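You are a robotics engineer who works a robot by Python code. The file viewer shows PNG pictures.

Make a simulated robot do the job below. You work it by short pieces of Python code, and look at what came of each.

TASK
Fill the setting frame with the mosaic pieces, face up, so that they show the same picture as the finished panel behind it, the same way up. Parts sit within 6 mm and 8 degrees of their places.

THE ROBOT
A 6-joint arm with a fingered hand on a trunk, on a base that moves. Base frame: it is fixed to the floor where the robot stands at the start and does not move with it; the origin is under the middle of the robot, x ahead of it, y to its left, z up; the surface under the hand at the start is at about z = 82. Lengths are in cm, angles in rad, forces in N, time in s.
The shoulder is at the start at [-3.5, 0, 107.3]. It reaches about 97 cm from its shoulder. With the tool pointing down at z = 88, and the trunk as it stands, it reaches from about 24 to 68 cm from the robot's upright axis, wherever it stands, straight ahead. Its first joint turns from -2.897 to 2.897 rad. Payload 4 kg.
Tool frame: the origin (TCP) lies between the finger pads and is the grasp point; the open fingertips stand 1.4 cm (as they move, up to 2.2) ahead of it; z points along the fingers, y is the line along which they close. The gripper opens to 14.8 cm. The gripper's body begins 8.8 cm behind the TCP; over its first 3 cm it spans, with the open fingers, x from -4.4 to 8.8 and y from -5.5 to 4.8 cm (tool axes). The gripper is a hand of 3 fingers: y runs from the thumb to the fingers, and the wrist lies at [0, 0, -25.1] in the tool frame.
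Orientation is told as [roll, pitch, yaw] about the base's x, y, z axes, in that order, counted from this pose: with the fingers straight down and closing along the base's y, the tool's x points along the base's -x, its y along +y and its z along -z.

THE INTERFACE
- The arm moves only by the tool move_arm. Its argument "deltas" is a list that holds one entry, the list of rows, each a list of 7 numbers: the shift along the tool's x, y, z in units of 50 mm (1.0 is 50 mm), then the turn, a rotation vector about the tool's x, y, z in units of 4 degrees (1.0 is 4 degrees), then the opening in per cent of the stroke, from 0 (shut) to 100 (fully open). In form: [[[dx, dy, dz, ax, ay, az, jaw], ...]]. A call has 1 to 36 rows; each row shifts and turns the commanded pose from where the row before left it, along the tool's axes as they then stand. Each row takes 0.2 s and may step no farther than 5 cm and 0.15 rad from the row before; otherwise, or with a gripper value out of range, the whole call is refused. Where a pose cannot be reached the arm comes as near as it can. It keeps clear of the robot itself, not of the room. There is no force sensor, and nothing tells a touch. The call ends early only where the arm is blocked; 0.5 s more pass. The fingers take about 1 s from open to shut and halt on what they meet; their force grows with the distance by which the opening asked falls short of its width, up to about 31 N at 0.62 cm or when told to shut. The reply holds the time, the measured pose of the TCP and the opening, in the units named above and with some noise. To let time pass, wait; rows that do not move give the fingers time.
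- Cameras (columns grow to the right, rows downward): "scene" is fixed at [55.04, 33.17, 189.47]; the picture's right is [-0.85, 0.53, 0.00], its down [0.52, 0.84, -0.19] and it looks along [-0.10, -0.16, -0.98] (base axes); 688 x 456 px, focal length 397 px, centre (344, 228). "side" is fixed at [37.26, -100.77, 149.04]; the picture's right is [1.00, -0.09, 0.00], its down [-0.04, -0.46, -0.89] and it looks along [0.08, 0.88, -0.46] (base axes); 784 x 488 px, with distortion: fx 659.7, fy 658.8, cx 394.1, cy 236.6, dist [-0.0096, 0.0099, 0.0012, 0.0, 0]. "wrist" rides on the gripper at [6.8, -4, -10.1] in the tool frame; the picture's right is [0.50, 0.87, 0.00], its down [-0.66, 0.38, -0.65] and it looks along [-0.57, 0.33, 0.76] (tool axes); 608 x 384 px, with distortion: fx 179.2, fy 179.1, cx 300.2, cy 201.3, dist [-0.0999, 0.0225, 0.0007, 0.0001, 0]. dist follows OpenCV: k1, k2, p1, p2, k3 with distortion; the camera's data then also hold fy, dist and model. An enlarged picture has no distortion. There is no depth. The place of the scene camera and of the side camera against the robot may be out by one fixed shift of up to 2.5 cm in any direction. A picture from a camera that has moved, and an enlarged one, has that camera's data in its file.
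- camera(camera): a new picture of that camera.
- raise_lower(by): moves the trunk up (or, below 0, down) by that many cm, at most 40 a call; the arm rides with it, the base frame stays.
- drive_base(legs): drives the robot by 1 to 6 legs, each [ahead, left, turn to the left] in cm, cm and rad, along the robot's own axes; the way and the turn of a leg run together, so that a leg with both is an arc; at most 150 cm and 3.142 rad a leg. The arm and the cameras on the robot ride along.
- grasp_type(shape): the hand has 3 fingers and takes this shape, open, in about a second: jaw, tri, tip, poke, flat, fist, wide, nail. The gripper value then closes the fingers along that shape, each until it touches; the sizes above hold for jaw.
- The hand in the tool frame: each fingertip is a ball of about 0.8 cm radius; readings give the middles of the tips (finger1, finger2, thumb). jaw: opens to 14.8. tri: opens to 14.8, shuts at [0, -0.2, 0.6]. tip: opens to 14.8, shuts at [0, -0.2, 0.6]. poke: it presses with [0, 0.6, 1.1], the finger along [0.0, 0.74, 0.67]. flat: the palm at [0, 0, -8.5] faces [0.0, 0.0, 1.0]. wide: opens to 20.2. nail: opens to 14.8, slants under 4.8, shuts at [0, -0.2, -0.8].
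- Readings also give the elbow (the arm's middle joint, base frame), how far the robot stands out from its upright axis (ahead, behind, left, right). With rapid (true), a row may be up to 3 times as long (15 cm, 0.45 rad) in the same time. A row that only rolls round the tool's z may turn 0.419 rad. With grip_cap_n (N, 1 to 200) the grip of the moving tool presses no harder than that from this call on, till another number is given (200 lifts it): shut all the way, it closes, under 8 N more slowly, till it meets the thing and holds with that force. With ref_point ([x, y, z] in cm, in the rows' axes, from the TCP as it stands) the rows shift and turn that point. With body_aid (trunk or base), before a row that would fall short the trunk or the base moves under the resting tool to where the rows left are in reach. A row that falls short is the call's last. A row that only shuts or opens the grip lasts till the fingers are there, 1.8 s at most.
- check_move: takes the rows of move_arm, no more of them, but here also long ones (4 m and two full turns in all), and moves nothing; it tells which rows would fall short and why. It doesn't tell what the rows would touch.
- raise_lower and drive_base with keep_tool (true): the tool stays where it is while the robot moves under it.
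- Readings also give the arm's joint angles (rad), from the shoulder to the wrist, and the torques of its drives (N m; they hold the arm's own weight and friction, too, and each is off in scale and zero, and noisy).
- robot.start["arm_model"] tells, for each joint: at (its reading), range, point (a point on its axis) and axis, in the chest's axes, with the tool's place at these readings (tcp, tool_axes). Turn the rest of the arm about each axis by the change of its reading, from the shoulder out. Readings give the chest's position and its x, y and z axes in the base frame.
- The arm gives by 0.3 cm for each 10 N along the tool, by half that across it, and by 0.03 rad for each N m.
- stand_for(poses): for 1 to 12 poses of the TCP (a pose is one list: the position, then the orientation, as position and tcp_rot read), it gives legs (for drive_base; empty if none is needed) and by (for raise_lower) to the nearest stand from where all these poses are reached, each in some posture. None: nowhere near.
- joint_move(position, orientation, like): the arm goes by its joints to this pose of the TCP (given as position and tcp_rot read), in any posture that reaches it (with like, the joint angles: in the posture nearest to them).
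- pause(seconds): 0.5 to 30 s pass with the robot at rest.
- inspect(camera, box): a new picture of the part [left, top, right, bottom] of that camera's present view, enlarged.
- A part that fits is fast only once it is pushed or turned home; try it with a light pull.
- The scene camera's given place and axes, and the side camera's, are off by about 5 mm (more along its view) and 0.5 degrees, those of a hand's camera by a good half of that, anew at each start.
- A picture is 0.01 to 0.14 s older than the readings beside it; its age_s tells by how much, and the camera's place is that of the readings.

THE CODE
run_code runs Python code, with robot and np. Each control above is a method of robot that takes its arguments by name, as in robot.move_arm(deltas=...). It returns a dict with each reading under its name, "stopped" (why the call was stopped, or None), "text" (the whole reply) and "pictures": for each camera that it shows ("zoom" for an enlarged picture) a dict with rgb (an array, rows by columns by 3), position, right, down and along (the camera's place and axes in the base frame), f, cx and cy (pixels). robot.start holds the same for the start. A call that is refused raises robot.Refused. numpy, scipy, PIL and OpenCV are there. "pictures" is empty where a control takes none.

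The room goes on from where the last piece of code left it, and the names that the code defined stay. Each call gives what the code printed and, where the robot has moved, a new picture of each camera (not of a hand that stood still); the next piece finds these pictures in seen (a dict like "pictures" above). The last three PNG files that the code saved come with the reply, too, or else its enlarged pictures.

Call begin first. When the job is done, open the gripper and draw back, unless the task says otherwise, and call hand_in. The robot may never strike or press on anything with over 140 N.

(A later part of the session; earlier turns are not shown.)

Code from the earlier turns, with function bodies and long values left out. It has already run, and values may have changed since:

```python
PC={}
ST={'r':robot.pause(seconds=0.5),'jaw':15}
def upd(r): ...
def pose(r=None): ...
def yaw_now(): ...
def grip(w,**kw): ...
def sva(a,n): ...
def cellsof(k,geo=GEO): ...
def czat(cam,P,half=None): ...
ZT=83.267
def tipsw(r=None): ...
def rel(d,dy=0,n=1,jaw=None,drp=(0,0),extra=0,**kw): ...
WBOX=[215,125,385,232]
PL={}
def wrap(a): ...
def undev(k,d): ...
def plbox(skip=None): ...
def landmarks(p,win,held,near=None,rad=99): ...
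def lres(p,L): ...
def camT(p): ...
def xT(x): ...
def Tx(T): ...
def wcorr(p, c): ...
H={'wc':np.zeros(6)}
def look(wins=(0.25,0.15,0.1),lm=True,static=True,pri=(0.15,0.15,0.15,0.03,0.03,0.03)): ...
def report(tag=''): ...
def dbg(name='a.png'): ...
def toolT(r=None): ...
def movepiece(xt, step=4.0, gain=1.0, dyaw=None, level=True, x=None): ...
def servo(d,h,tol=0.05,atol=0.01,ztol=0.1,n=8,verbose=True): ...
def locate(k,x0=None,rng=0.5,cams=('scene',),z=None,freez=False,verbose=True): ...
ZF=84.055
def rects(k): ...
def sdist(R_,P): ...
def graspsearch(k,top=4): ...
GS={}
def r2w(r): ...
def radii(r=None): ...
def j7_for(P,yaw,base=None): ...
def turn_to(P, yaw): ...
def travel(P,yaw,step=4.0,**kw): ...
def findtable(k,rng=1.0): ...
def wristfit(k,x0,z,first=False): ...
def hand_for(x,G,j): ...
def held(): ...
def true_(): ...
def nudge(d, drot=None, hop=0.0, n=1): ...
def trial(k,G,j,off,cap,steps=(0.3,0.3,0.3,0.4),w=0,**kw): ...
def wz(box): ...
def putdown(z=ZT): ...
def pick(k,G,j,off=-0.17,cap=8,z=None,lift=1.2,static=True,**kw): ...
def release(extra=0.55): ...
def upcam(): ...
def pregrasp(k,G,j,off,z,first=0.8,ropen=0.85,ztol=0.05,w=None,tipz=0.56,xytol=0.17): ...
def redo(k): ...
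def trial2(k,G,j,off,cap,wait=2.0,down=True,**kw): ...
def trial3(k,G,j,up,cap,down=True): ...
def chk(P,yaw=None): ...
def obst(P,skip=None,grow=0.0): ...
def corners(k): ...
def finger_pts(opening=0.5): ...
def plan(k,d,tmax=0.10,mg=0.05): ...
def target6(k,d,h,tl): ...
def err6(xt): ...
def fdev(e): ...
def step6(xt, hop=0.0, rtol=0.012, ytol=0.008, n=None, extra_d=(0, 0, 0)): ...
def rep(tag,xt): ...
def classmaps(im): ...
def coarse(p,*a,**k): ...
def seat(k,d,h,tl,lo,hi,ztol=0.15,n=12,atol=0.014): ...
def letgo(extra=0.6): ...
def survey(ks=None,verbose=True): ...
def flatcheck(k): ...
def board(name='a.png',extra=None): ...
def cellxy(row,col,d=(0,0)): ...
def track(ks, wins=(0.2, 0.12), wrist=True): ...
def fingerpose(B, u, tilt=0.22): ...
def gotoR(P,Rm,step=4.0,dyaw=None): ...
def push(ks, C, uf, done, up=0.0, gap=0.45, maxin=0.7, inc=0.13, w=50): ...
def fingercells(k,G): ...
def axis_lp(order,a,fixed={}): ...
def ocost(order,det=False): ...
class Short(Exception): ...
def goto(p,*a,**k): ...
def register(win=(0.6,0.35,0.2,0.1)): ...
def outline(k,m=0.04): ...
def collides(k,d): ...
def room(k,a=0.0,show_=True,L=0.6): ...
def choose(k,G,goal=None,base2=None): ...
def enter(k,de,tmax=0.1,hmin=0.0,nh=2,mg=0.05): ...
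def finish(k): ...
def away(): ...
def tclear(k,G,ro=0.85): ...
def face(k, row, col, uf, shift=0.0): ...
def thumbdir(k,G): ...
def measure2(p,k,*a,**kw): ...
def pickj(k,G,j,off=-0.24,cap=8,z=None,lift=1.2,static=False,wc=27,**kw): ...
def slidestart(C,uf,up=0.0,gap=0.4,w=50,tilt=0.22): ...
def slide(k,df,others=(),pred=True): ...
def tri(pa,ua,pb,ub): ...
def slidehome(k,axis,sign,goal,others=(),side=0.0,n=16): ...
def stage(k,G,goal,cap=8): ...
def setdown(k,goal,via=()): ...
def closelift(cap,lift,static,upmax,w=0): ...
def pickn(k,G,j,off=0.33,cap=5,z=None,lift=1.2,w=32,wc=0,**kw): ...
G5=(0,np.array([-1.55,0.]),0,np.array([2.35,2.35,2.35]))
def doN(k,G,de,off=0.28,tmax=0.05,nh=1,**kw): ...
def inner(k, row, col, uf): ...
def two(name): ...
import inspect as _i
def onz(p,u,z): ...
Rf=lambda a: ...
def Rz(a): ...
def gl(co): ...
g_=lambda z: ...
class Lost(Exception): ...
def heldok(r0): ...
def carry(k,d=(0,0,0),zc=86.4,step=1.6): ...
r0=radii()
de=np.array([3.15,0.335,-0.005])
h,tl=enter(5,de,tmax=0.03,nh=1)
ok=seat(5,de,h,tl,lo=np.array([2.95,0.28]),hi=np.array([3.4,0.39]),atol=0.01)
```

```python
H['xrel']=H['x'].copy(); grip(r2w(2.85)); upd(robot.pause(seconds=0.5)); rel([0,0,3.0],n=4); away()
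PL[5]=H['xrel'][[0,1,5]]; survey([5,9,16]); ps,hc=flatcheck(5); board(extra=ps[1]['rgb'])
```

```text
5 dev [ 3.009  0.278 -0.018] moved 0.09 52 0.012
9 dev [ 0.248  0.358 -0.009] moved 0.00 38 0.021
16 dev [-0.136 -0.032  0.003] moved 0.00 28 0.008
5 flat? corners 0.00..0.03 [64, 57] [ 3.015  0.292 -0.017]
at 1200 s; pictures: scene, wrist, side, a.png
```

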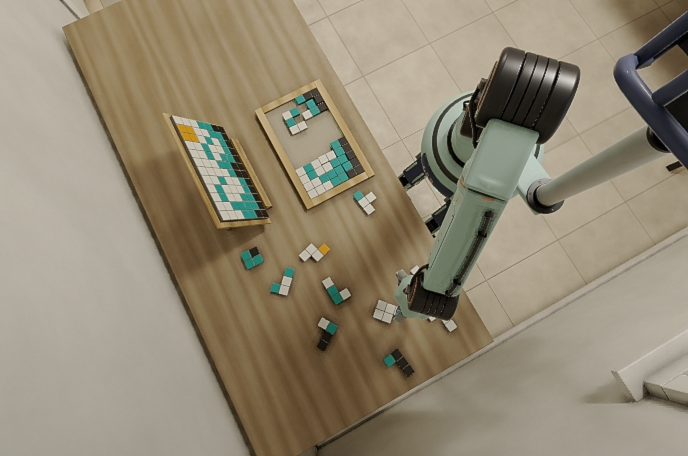

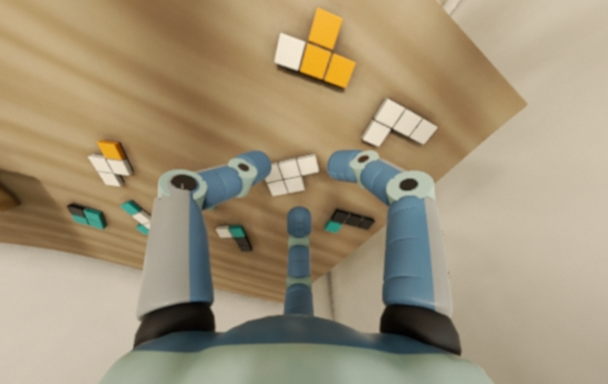

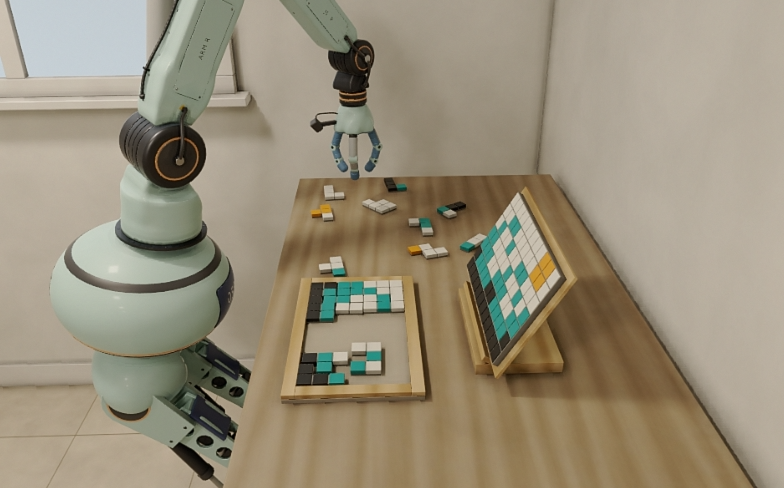

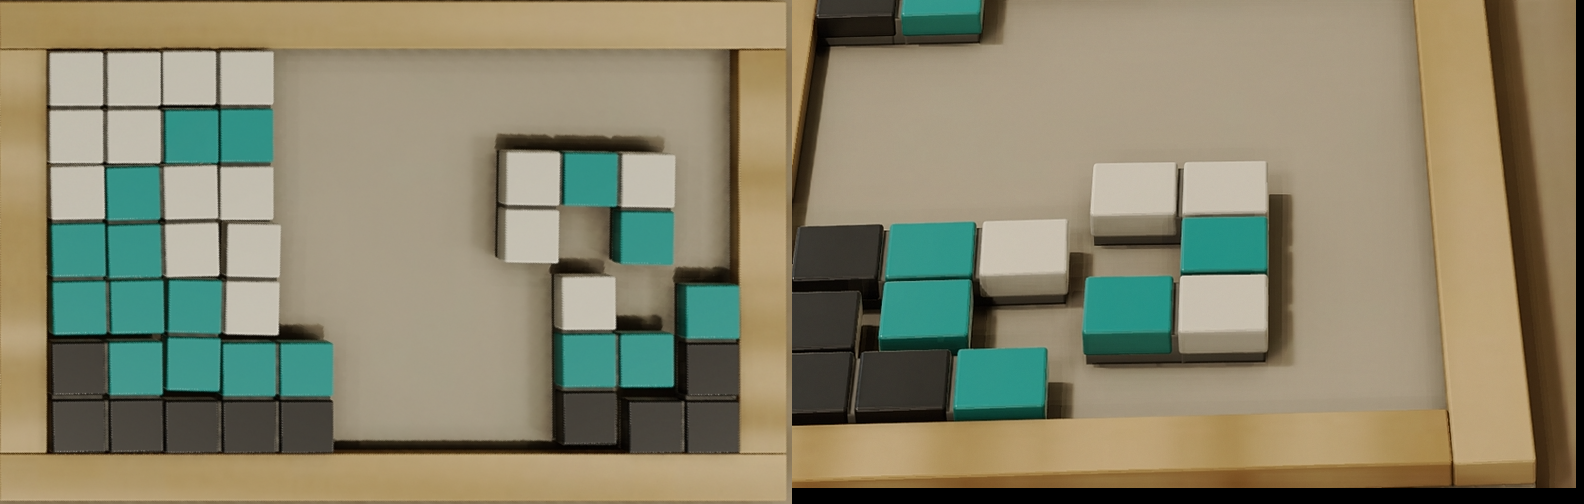

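```python
slidestart(face(5,3,9,(-1,0)),(-1,0),up=-0.05)
slidehome(5,0,-1,0.25,others=(9,))
sva(H['tp'][0]['rgb'],'a.png')
```

```text
[-0.45, 0] tip z 0.08 r 4.61 {5: (array([ 2.785,  0.295, -0.022]), [54, 37]), 9: (array([ 0.268,  0.341, -0.012]), [30, 29])}
[-0.45, 0.0] tip z 0.13 r 4.61 {5: (array([ 2.226,  0.297, -0.019]), [53, 37]), 9: (array([ 0.27 ,  0.35 , -0.007]), [25, 26])}
[-0.45, 0.0] tip z 0.22 r 4.47 {5: (array([ 1.816,  0.304, -0.019]), [52, 36]), 9: (array([ 0.275,  0.344, -0.003]), [25, 22])}
[-0.45, 0.0] tip z 0.14 r 4.58 {5: (array([ 1.431,  0.256, -0.028]), [52, 35]), 9: (array([ 0.276,  0.347, -0.003]), [24, 20])}
[-0.45, 0.0] tip z -0.01 r 4.58 {5: (array([ 0.97 ,  0.305, -0.019]), [50, 34]), 9: (array([ 0.273,  0.359, -0.007]), [23, 16])}
[-0.45, 0.0] tip z -0.07 r 4.49 {5: (array([ 0.442,  0.254, -0.038]), [48, 34]), 9: (array([ 0.268,  0.361, -0.011]), [22, 16])}
[-0.13, 0.0] tip z -0.01 r 4.59 {5: (array([ 0.395,  0.253, -0.033]), [47, 34]), 9: (array([ 0.265,  0.361, -0.011]), [22, 16])}
[-0.13, 0.0] tip z -0.06 r 4.60 {5: (array([ 0.271,  0.237, -0.03 ]), [47, 33]), 9: (array([ 0.244,  0.366, -0.017]), [24, 16])}
at 1214 s; pictures: scene, wrist, side, a.png
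```

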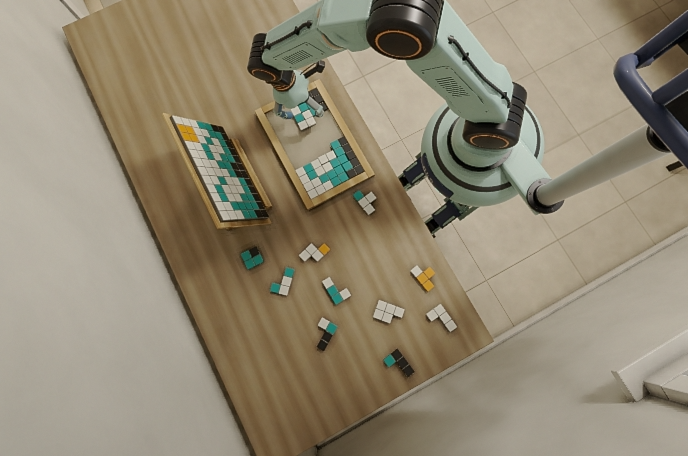

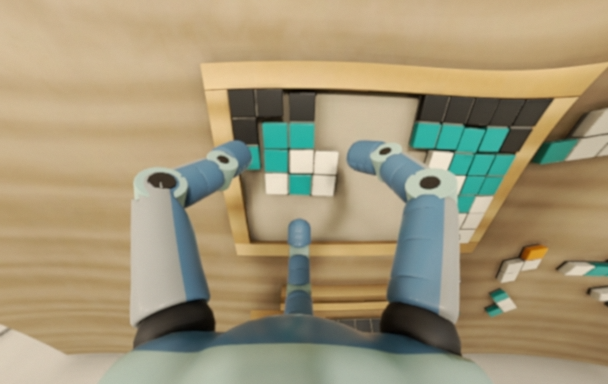

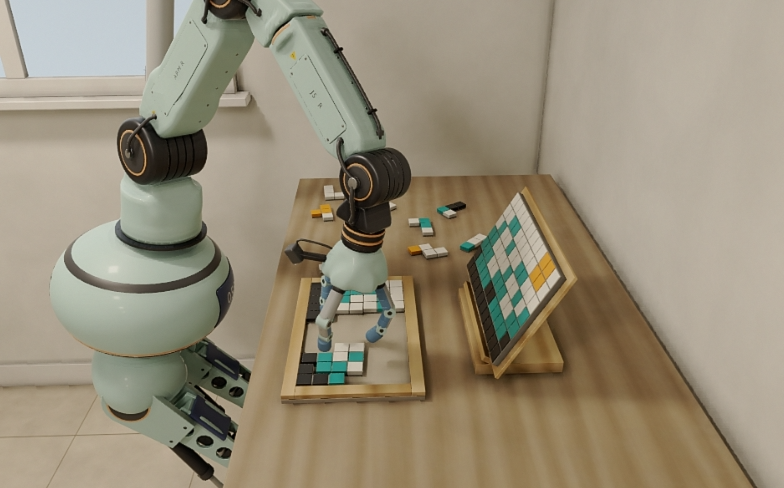

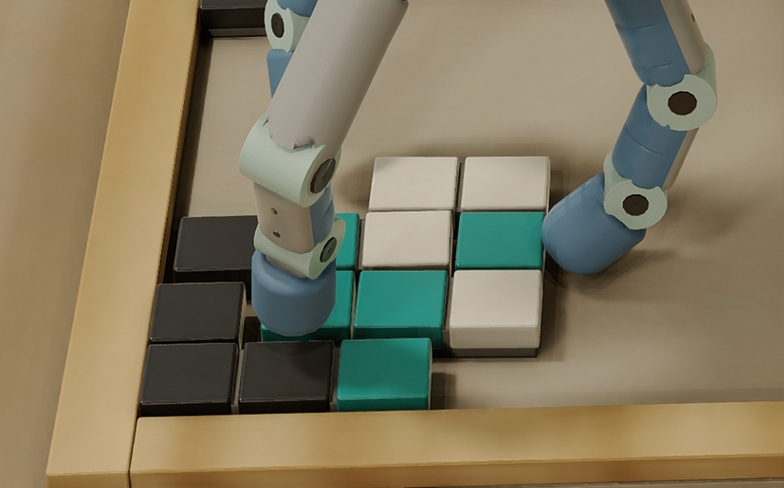

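```python
away(); survey([5,9,16]); room(17,L=0.9)
for i,G in enumerate(GS[17][:4]): print(i,G,tclear(17,G))
print(cellsof(17)); board()
```

```text
5 dev [ 0.258  0.231 -0.032] moved 0.01 57 0.015
9 dev [ 0.229  0.342 -0.018] moved 0.03 32 0.018
16 dev [-0.136 -0.036  0.002] moved 0.00 30 0.009
17 room x 0.15..0.90  y -0.10..0.25 best 0.3 0.1
0 (np.float64(0.6474403122130397), array([-0.2, -0.8]), 40, array([3.52, 3.72, 3.56]), array([15.851, 20.   , 10.   ]), array([False, False, False]), array([1.476, 1.631, 1.682])) (9, None)
1 (np.float64(0.6474403122130401), array([-0.2,  0.8]), 80, array([3.56, 3.72, 3.52]), array([10.   , 20.   , 15.851]), array([False, False, False]), array([1.682, 1.631, 1.476])) (9, None)
2 (np.float64(1.3282644628099685), array([-0.2,  0. ]), 0, array([2.68, 2.2 , 2.2 ]), array([0., 0., 0.]), array([False, False, False]), array([1.67, 1.24, 1.24])) (9, None)
3 (np.float64(4.445408631772268), array([ 0.1, -0.8]), 55, array([4.2 , 3.8 , 3.84]), array([55.   ,  5.   , 24.044]), array([False, False, False]), array([1.315, 1.672, 1.634])) (9, None)
[[ 0.6  2.4]
 [ 0.6  0. ]
 [ 0.6 -2.4]
 [-1.8  0. ]]
at 1218 s; pictures: scene, wrist, side, a.png
```

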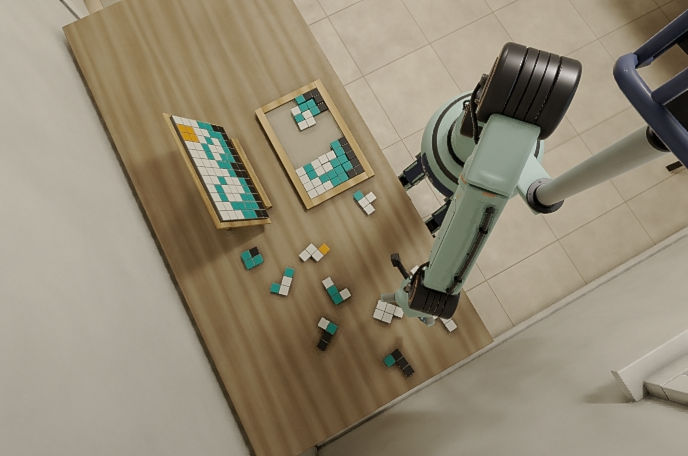

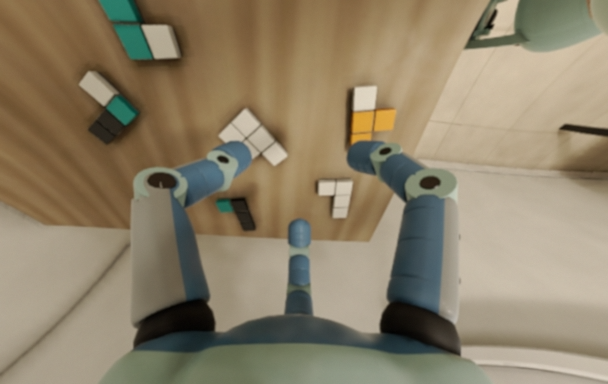

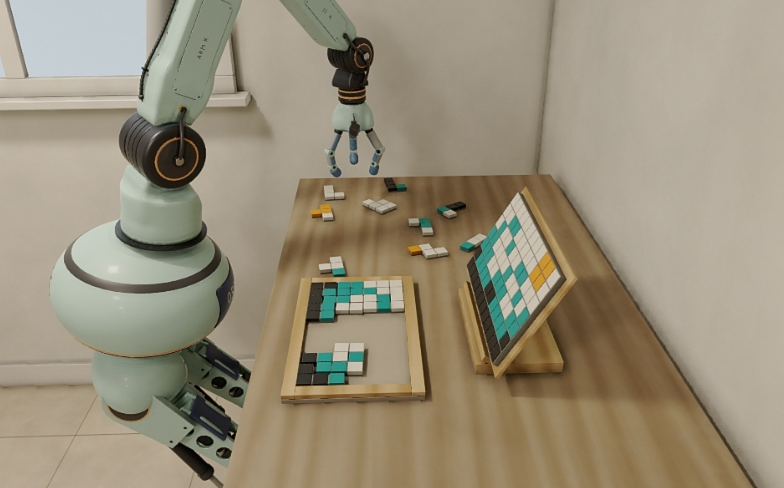

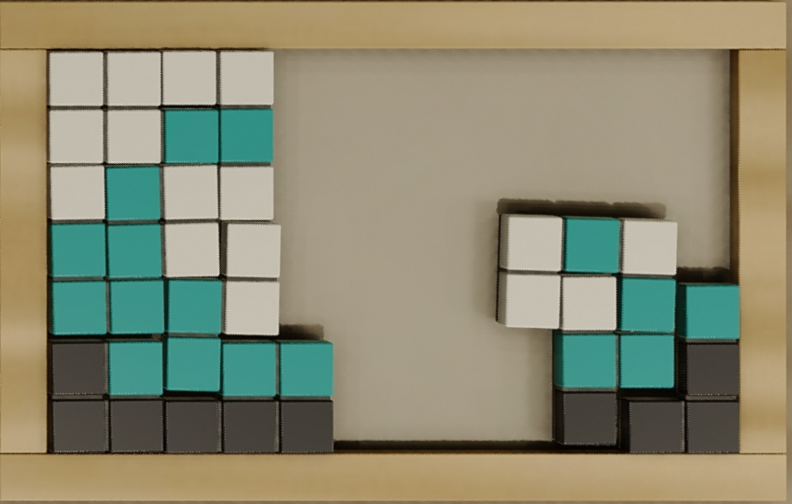

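```python
de=np.array([0.7,0.08,0.0])
ok=doN(17,GS[17][2],de,off=0.12,w=34,tmax=0.05,nh=2); print(ok)
```

```text
j 2 (2, -0.42, -2.16, -1.22, -0.2) clear (9, None)
pre 18 [36.136 12.354  0.099 83.3  ] err [-0.237 -0.514  0.354] radii [3.408 3.255 3.241]
held [35.935 12.583 83.877  0.162  0.016  0.022] up [0.321 0.428 0.84 ] r [2.101 2.068 2.78 ] slip [-0.075 -0.012  0.019  0.13  -0.    -0.042] [(18, 0.004)]
pick failed
False
at 1248 s; pictures: scene, wrist, side, a.png
```

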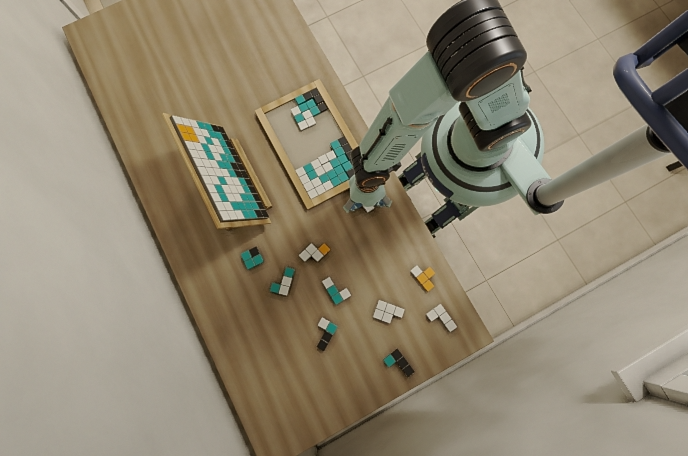

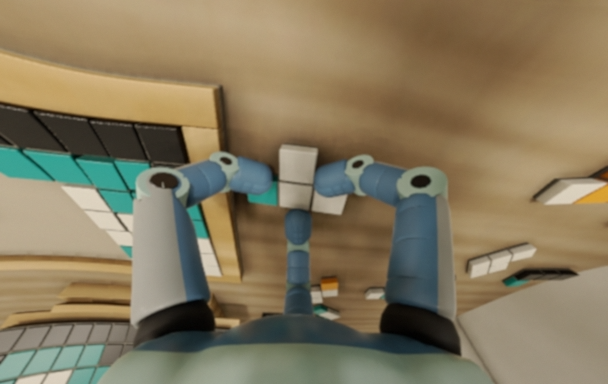

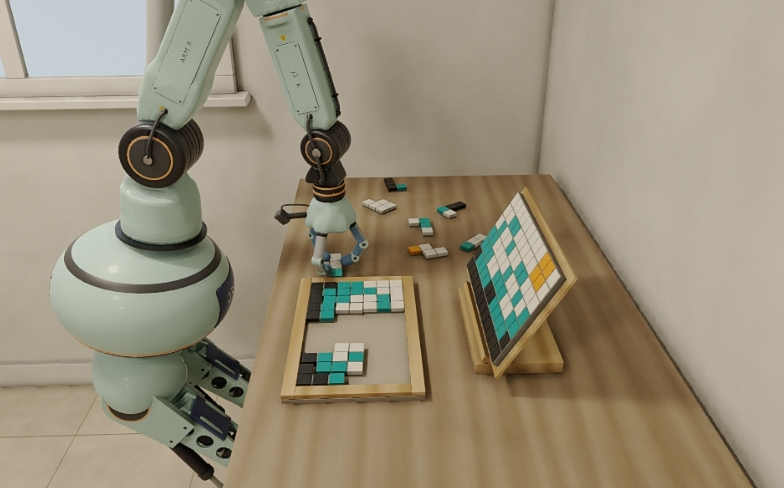

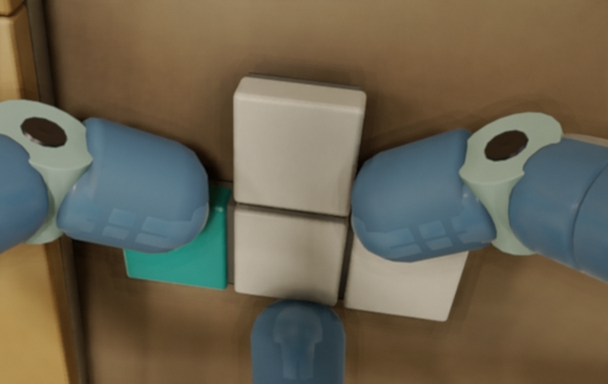

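```python
print(pose()[0],tipsw())
rel([0,1.0,0],n=3); rel([0,2.0,-0.6],n=5); grip(34); rel([0,0,4],n=4); away()
PC[17]['c']=PC[17]['c']+[0,3.0]; print(findtable(17,1.5),PC[17]['c'],PC[17]['a'])
survey(); board()
```

```text
[35.96 12.09 83.37] [[34.56  13.633 84.328]
 [38.02  12.206 84.143]
 [34.813  9.531 84.181]]
piece 17 differs by 0.79
True [35.563 14.86 ] -0.01207069839889825
20 dev [0.041 0.2   0.   ] moved 0.00 40 0.009
15 dev [-0.001  0.108 -0.003] moved 0.00 52 0.013
11 dev [0.057 0.112 0.022] moved 0.00 36 0.008
6 dev [0.052 0.028 0.011] moved 0.00 45 0.025
12 dev [-0.138  0.033  0.004] moved 0.00 20 0.005
1 dev [ 0.063 -0.028 -0.027] moved 0.00 42 0.023
3 dev [-0.145  0.112 -0.001] moved 0.00 40 0.005
16 dev [-0.136 -0.036  0.002] moved 0.00 30 0.009
9 dev [ 0.229  0.342 -0.018] moved 0.00 32 0.018
5 dev [ 0.258  0.231 -0.032] moved 0.00 57 0.015
at 1258 s; pictures: scene, wrist, side, a.png
```

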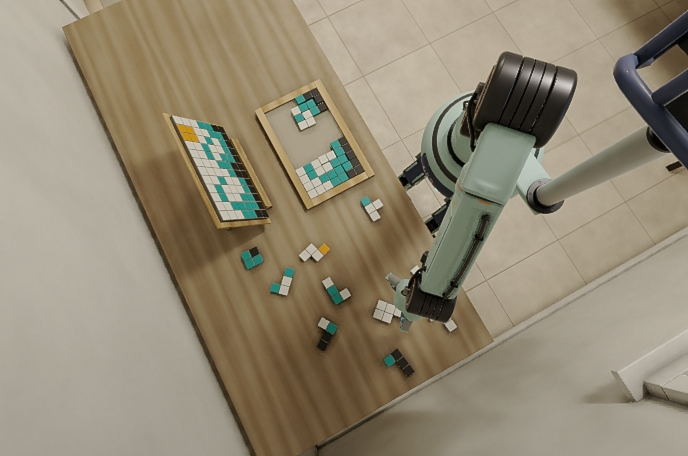

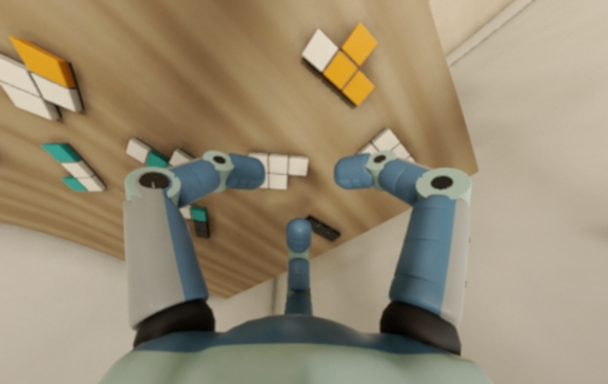

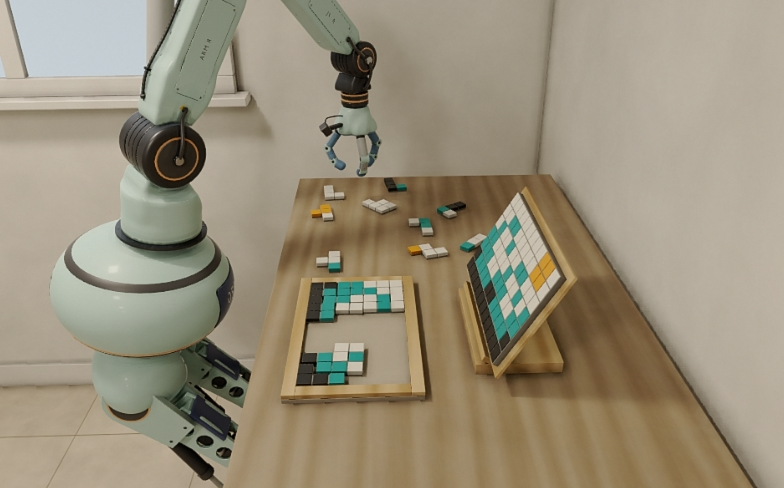

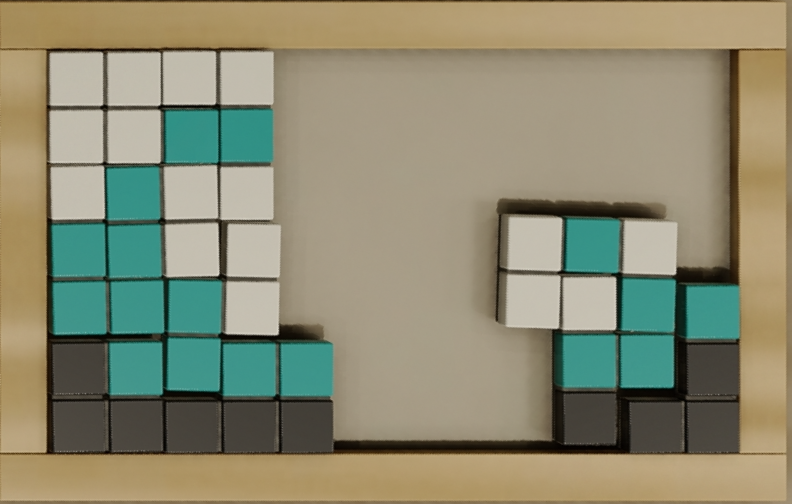

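```python
src=_i.getsource(pregrasp)
src=src.replace("    zg=tipz+off; b=None; cnt=0; zo=2.3+tipz\n","    zg=tipz+off; b=None; cnt=0; zo=2.3+tipz; hi_=0\n")
src=src.replace("        if zo==zg and np.abs(e[:2])","        hi_=hi_+1 if zo==zg and e[2]>0.16 else 0\n        if hi_>=3 or i==18: print('blocked?',i,e,radii()); rel([0,0,2],n=2); return None\n        if zo==zg and np.abs(e[:2])")
exec(src)
ok=doN(17,GS[17][2],de,off=0.12,w=34,tmax=0.05,nh=2); print(ok)
```

```text
j 2 (2, -0.53, -2.16, -1.03, -0.2) clear (9, None)
pre 4 [35.574 14.811 -0.015 83.184] err [-0.045 -0.054  0.05 ] radii [3.319 3.355 3.301]
held [35.275 14.541 84.096  0.261 -0.015 -0.133] up [0.055 0.448 1.166] r [1.967 2.169 2.9  ] slip [-0.132 -0.147 -0.363  0.249 -0.047 -0.067] [(45, 0.005)]
pick failed
False
at 1268 s; pictures: scene, wrist, side, a.png
```

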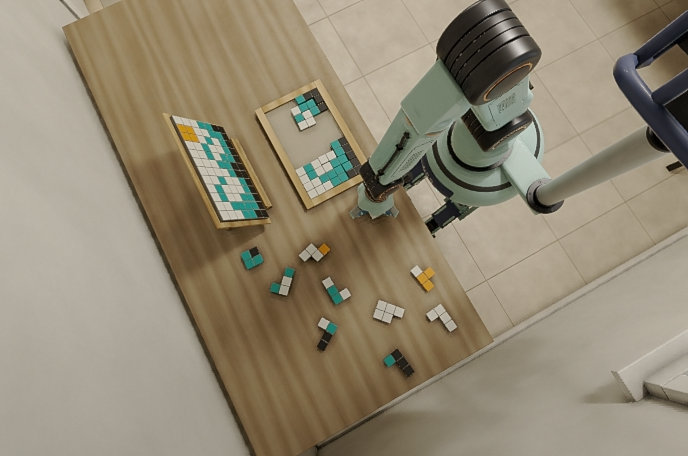

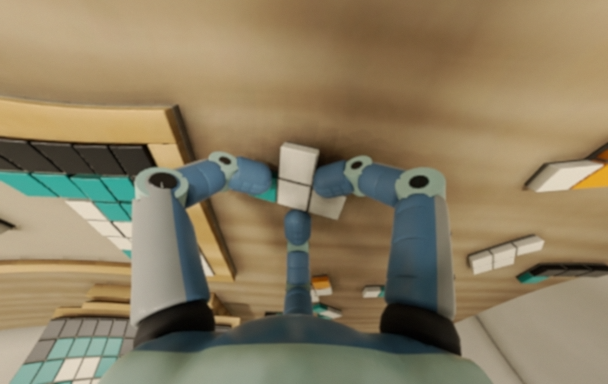

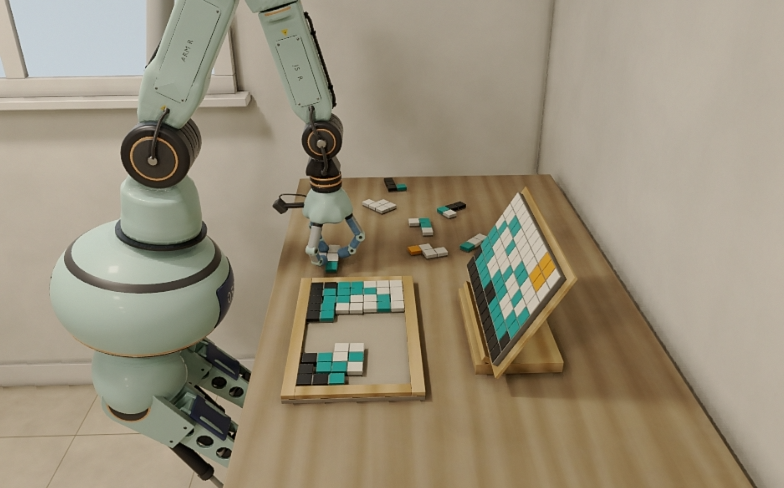

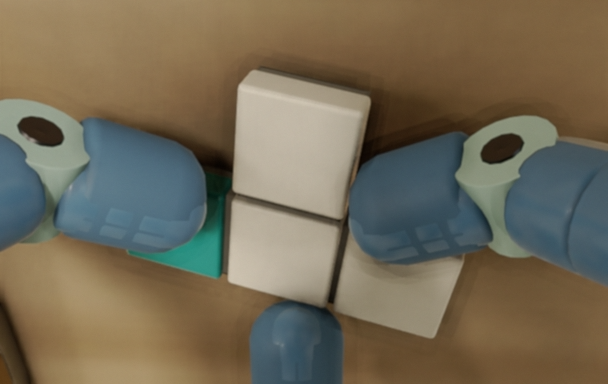

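```python
sva(czat('side',H['x'][:3],30)['rgb'],'a.png')
rel([0,1.0,-0.3],n=3); rel([0,1.5,-0.6],n=4); grip(34); rel([0,0,4],n=4); away()
PC[17]['c']=PC[17]['c']+[0,2.2]; print(findtable(17,1.5),PC[17]['c'],PC[17]['a'])
print(choose(17,GS[17][2],goal=undev(17,de)))
x4=pregrasp(17,GS[17][2],2,0.12,ZT,ztol=0.06,w=34,tipz=-0.8)
sva(wz(WBOX)['rgb'],'b.png')
for w_ in (30,26,22,18):
    grip(w_,grip_cap_n=5); upd(robot.pause(seconds=0.5)); print(w_,radii(),np.array(ST['r']['fingertips'])[:,2])
sva(wz(WBOX)['rgb'],'c.png')
```

```text
piece 17 differs by 0.39
True [35.218 16.896] -0.189343201915373
(2, [(0, 1.38, -0.06, -2.87, -2.29), (1, -2.81, 2.03, 1.32, 1.9), (2, -0.71, -2.16, -0.78, -0.2)])
pre 4 [35.204 16.972 -0.192 83.116] err [-0.016  0.052 -0.005] radii [3.254 3.214 3.31 ]
30 [2.973 3.024 3.1  ] [-0.79 -0.72 -0.78]
26 [2.674 2.694 2.75 ] [-0.79 -0.87 -0.83]
22 [2.419 2.367 2.32 ] [-0.78 -0.76 -0.8 ]
18 [2.106 2.416 2.21 ] [-0.89 -0.94 -0.89]
at 1289 s; pictures: scene, wrist, side, a.png, b.png, c.png
```

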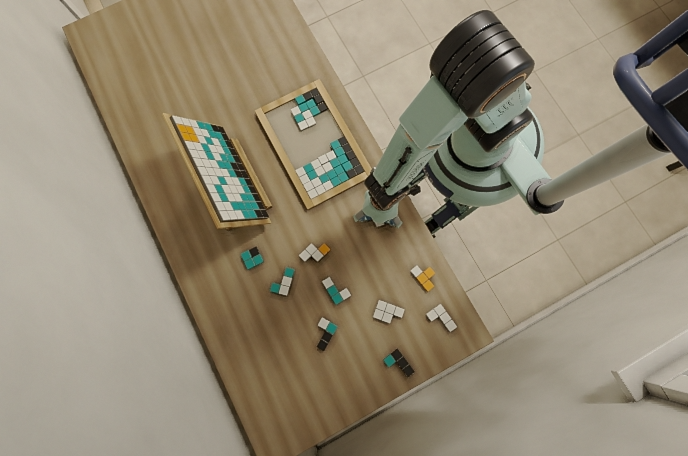

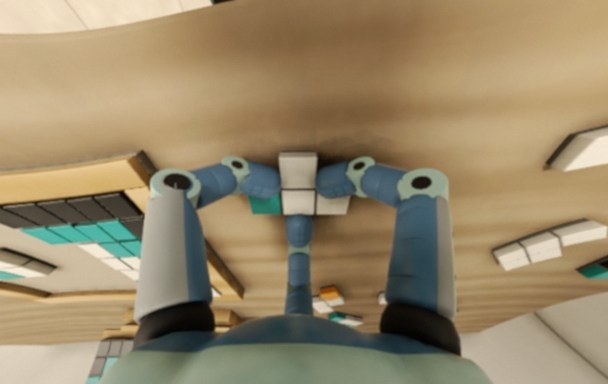

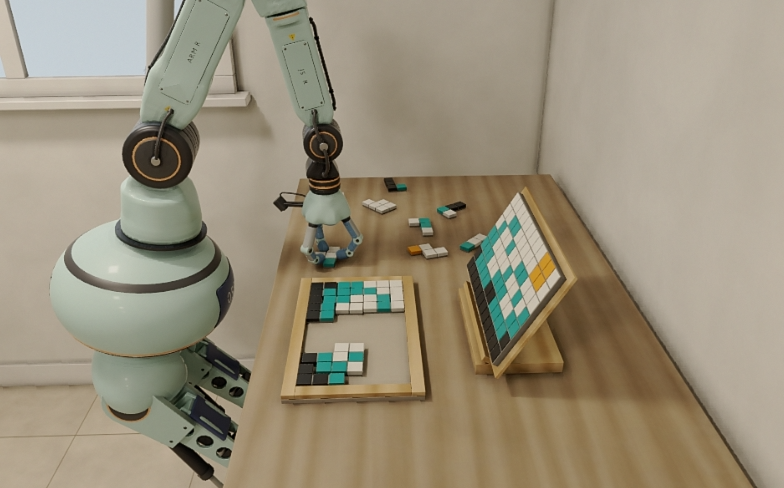

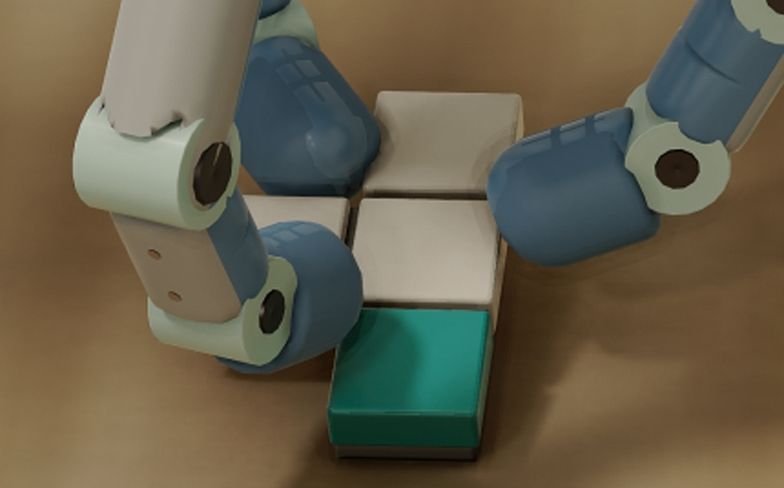

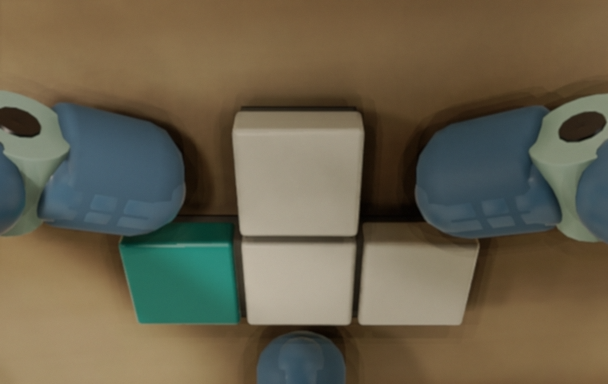

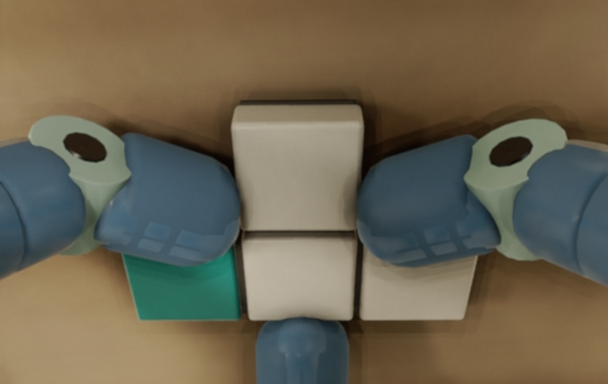

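```python
print(closelift(5,1.2,False,0.6,14)); sva(H['pics'][0]['rgb'],'a.png')
```

```text
held [35.226 16.887 84.366  0.029  0.033 -0.196] up [0.133 0.346 0.23 ] r [2.052 2.416 2.21 ] slip [ 0.034 -0.025 -0.002  0.02   0.029 -0.012] [(41, 0.006)]
True
at 1293 s; pictures: scene, wrist, side, a.png
```

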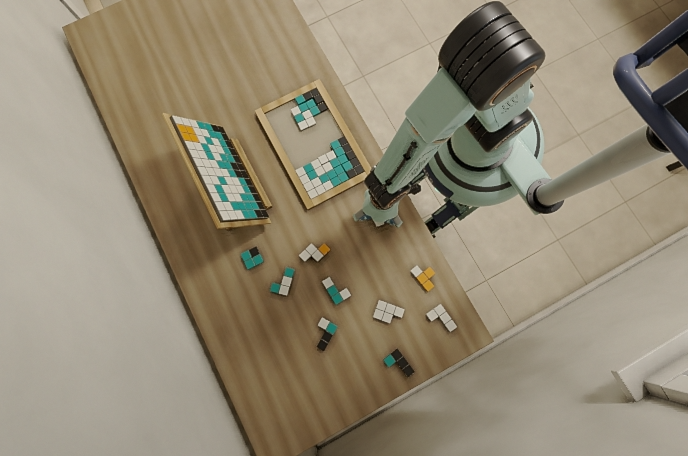

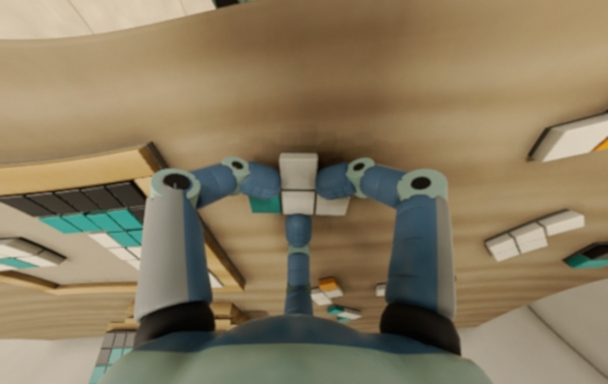

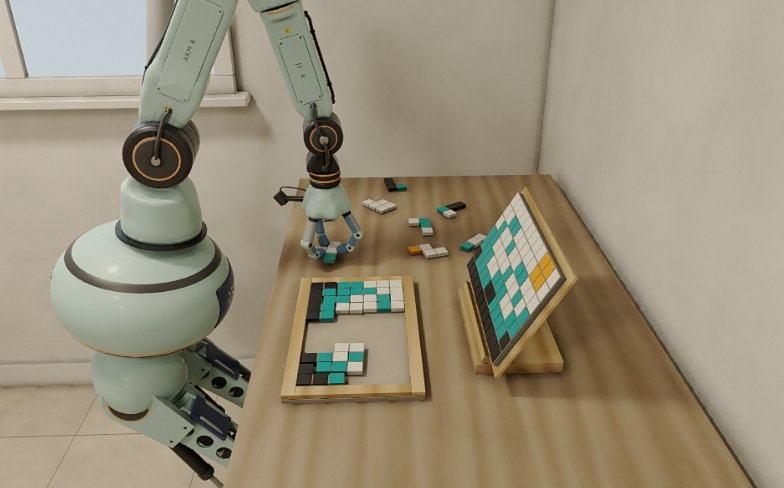

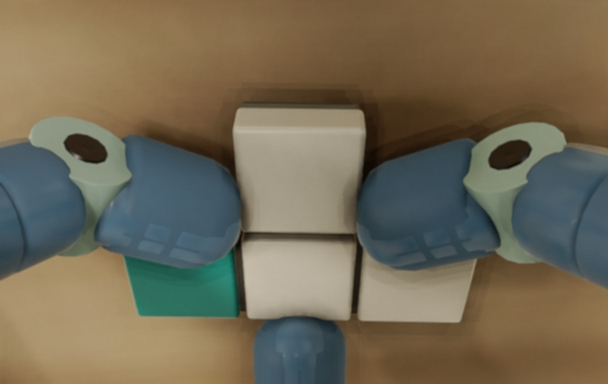

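```python
r0=radii(); upd(robot.pause(seconds=2)); heldok(r0)
carry(17,de); H['h'],H['tl']=enter(17,de,tmax=0.04,nh=2); dbg()
```

```text
at [35.21 16.9  84.35  0.02  0.03 -0.19] up [0.15 0.35 0.23] r [2.05 2.42 2.21] [(41, 0.006)]
  at [35.37 15.5  86.23  0.08  0.06 -1.63] up [0.27 0.46 0.28] r [2.17 2.42 2.19] [(38, 0.009)]
over dev [0.547 0.412 0.005] h 2.65 (2.43..2.78) tilt [0.077 0.07 ] slip [ 0.   -0.   -0.01] c [-0.07  0.07 -0.02] [(41, 0.011), (19, 0.018), (12, 0.038), (49, 0.009), (44, 0.016)]
 up [0.34  0.506 0.307] joints [0.819, 0.552, 0.0, 1.742, 0.112, 0.763, -0.302]
plan h 0.47 slope [-0.034  0.023] corners 0.31..0.60
hover err [ 0.112 -0.099 -0.037 -0.011] tilt [0.011 0.004] slip [ 0.01 -0.    0.    0.01  0.   -0.01] r [2.18 2.42 2.09] [(36, 0.007), (16, 0.006), (6, 0.02), (43, 0.01), (45, 0.019)]
hover err [0.054 0.057 0.077 0.011] tilt [-0.001 -0.005] slip [-0.01  0.    0.   -0.   -0.    0.01] r [2.18 2.42 2.09] [(36, 0.008), (18, 0.014), (7, 0.023), (44, 0.008), (46, 0.016)]
hover err [0.067 0.052 0.105 0.002] tilt [-0.001 -0.005] slip [-0.  0.  0.  0. -0.  0.] r [2.18 2.42 2.09] [(36, 0.008), (14, 0.01), (8, 0.023), (44, 0.009), (44, 0.017)]
down err [ 0.114 -0.21  -0.066  0.003] tilt [ 0.001 -0.008] slip [-0.   -0.08 -0.08 -0.   -0.    0.  ] r [2.18 2.42 2.09] [(35, 0.013), (19, 0.021), (6, 0.039), (35, 0.016), (41, 0.021)]
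at 1308 s; pictures: scene, wrist, side, a.png
```

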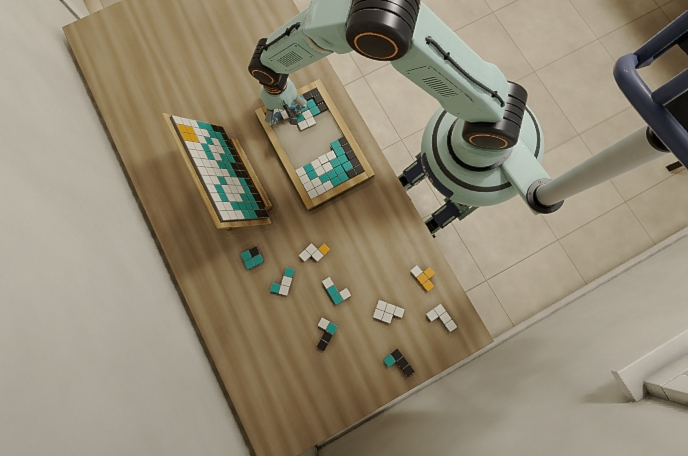

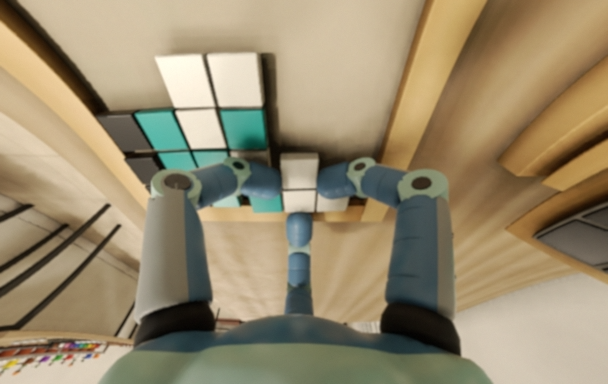

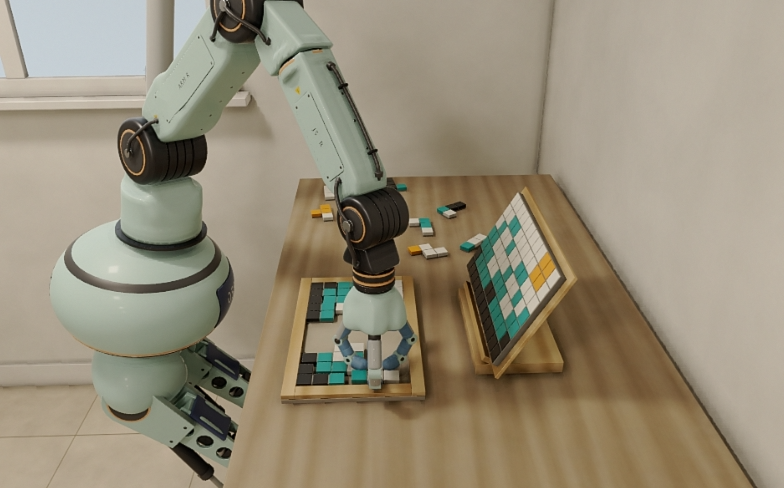

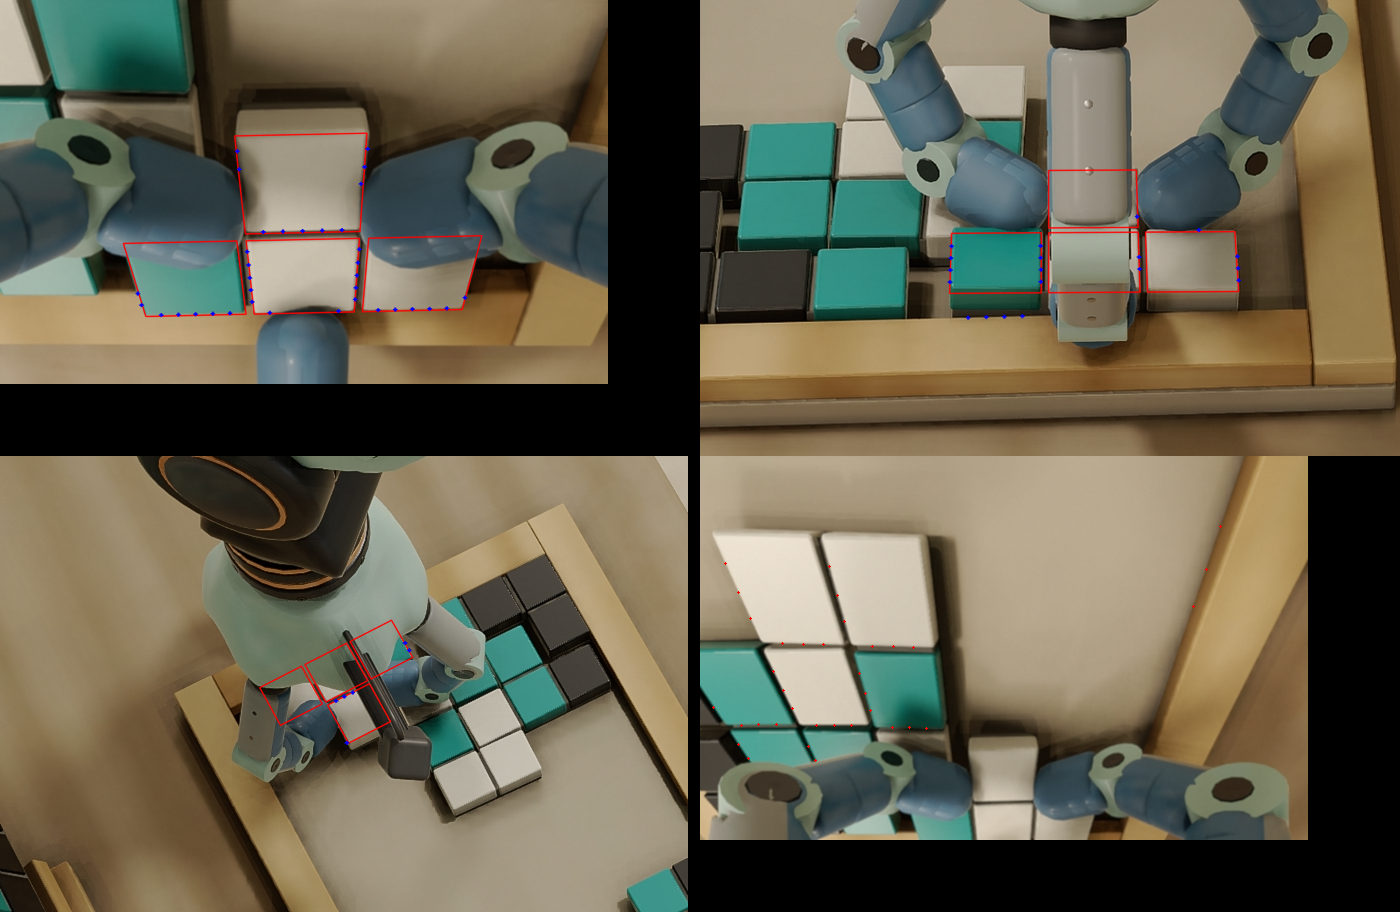

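```python
ok=seat(17,de,H['h'],H['tl'],lo=np.array([0.4,-0.03]),hi=np.array([1.0,0.17])); print(ok)
if ok: finish(17)
```

```text
seat err [ 0.041 -0.063  0.124 -0.004] tilt [0.004 0.001] slip [ 0.01  0.07  0.07  0.01  0.01 -0.01] r [2.18 2.42 2.09] [(34, 0.005), (16, 0.008), (8, 0.014), (35, 0.01), (43, 0.019)]
True
17 dev [0.73  0.029 0.003] moved 0.04 40 0.011
16 dev [-0.136 -0.036  0.002] moved 0.00 30 0.009
9 dev [ 0.229  0.342 -0.018] moved 0.00 32 0.018
5 dev [ 0.254  0.23  -0.034] moved 0.00 58 0.018
17 flat? corners 0.02..0.05 [44, 40] [0.741 0.055 0.003]
at 1315 s; pictures: scene, wrist, side, a.png
```

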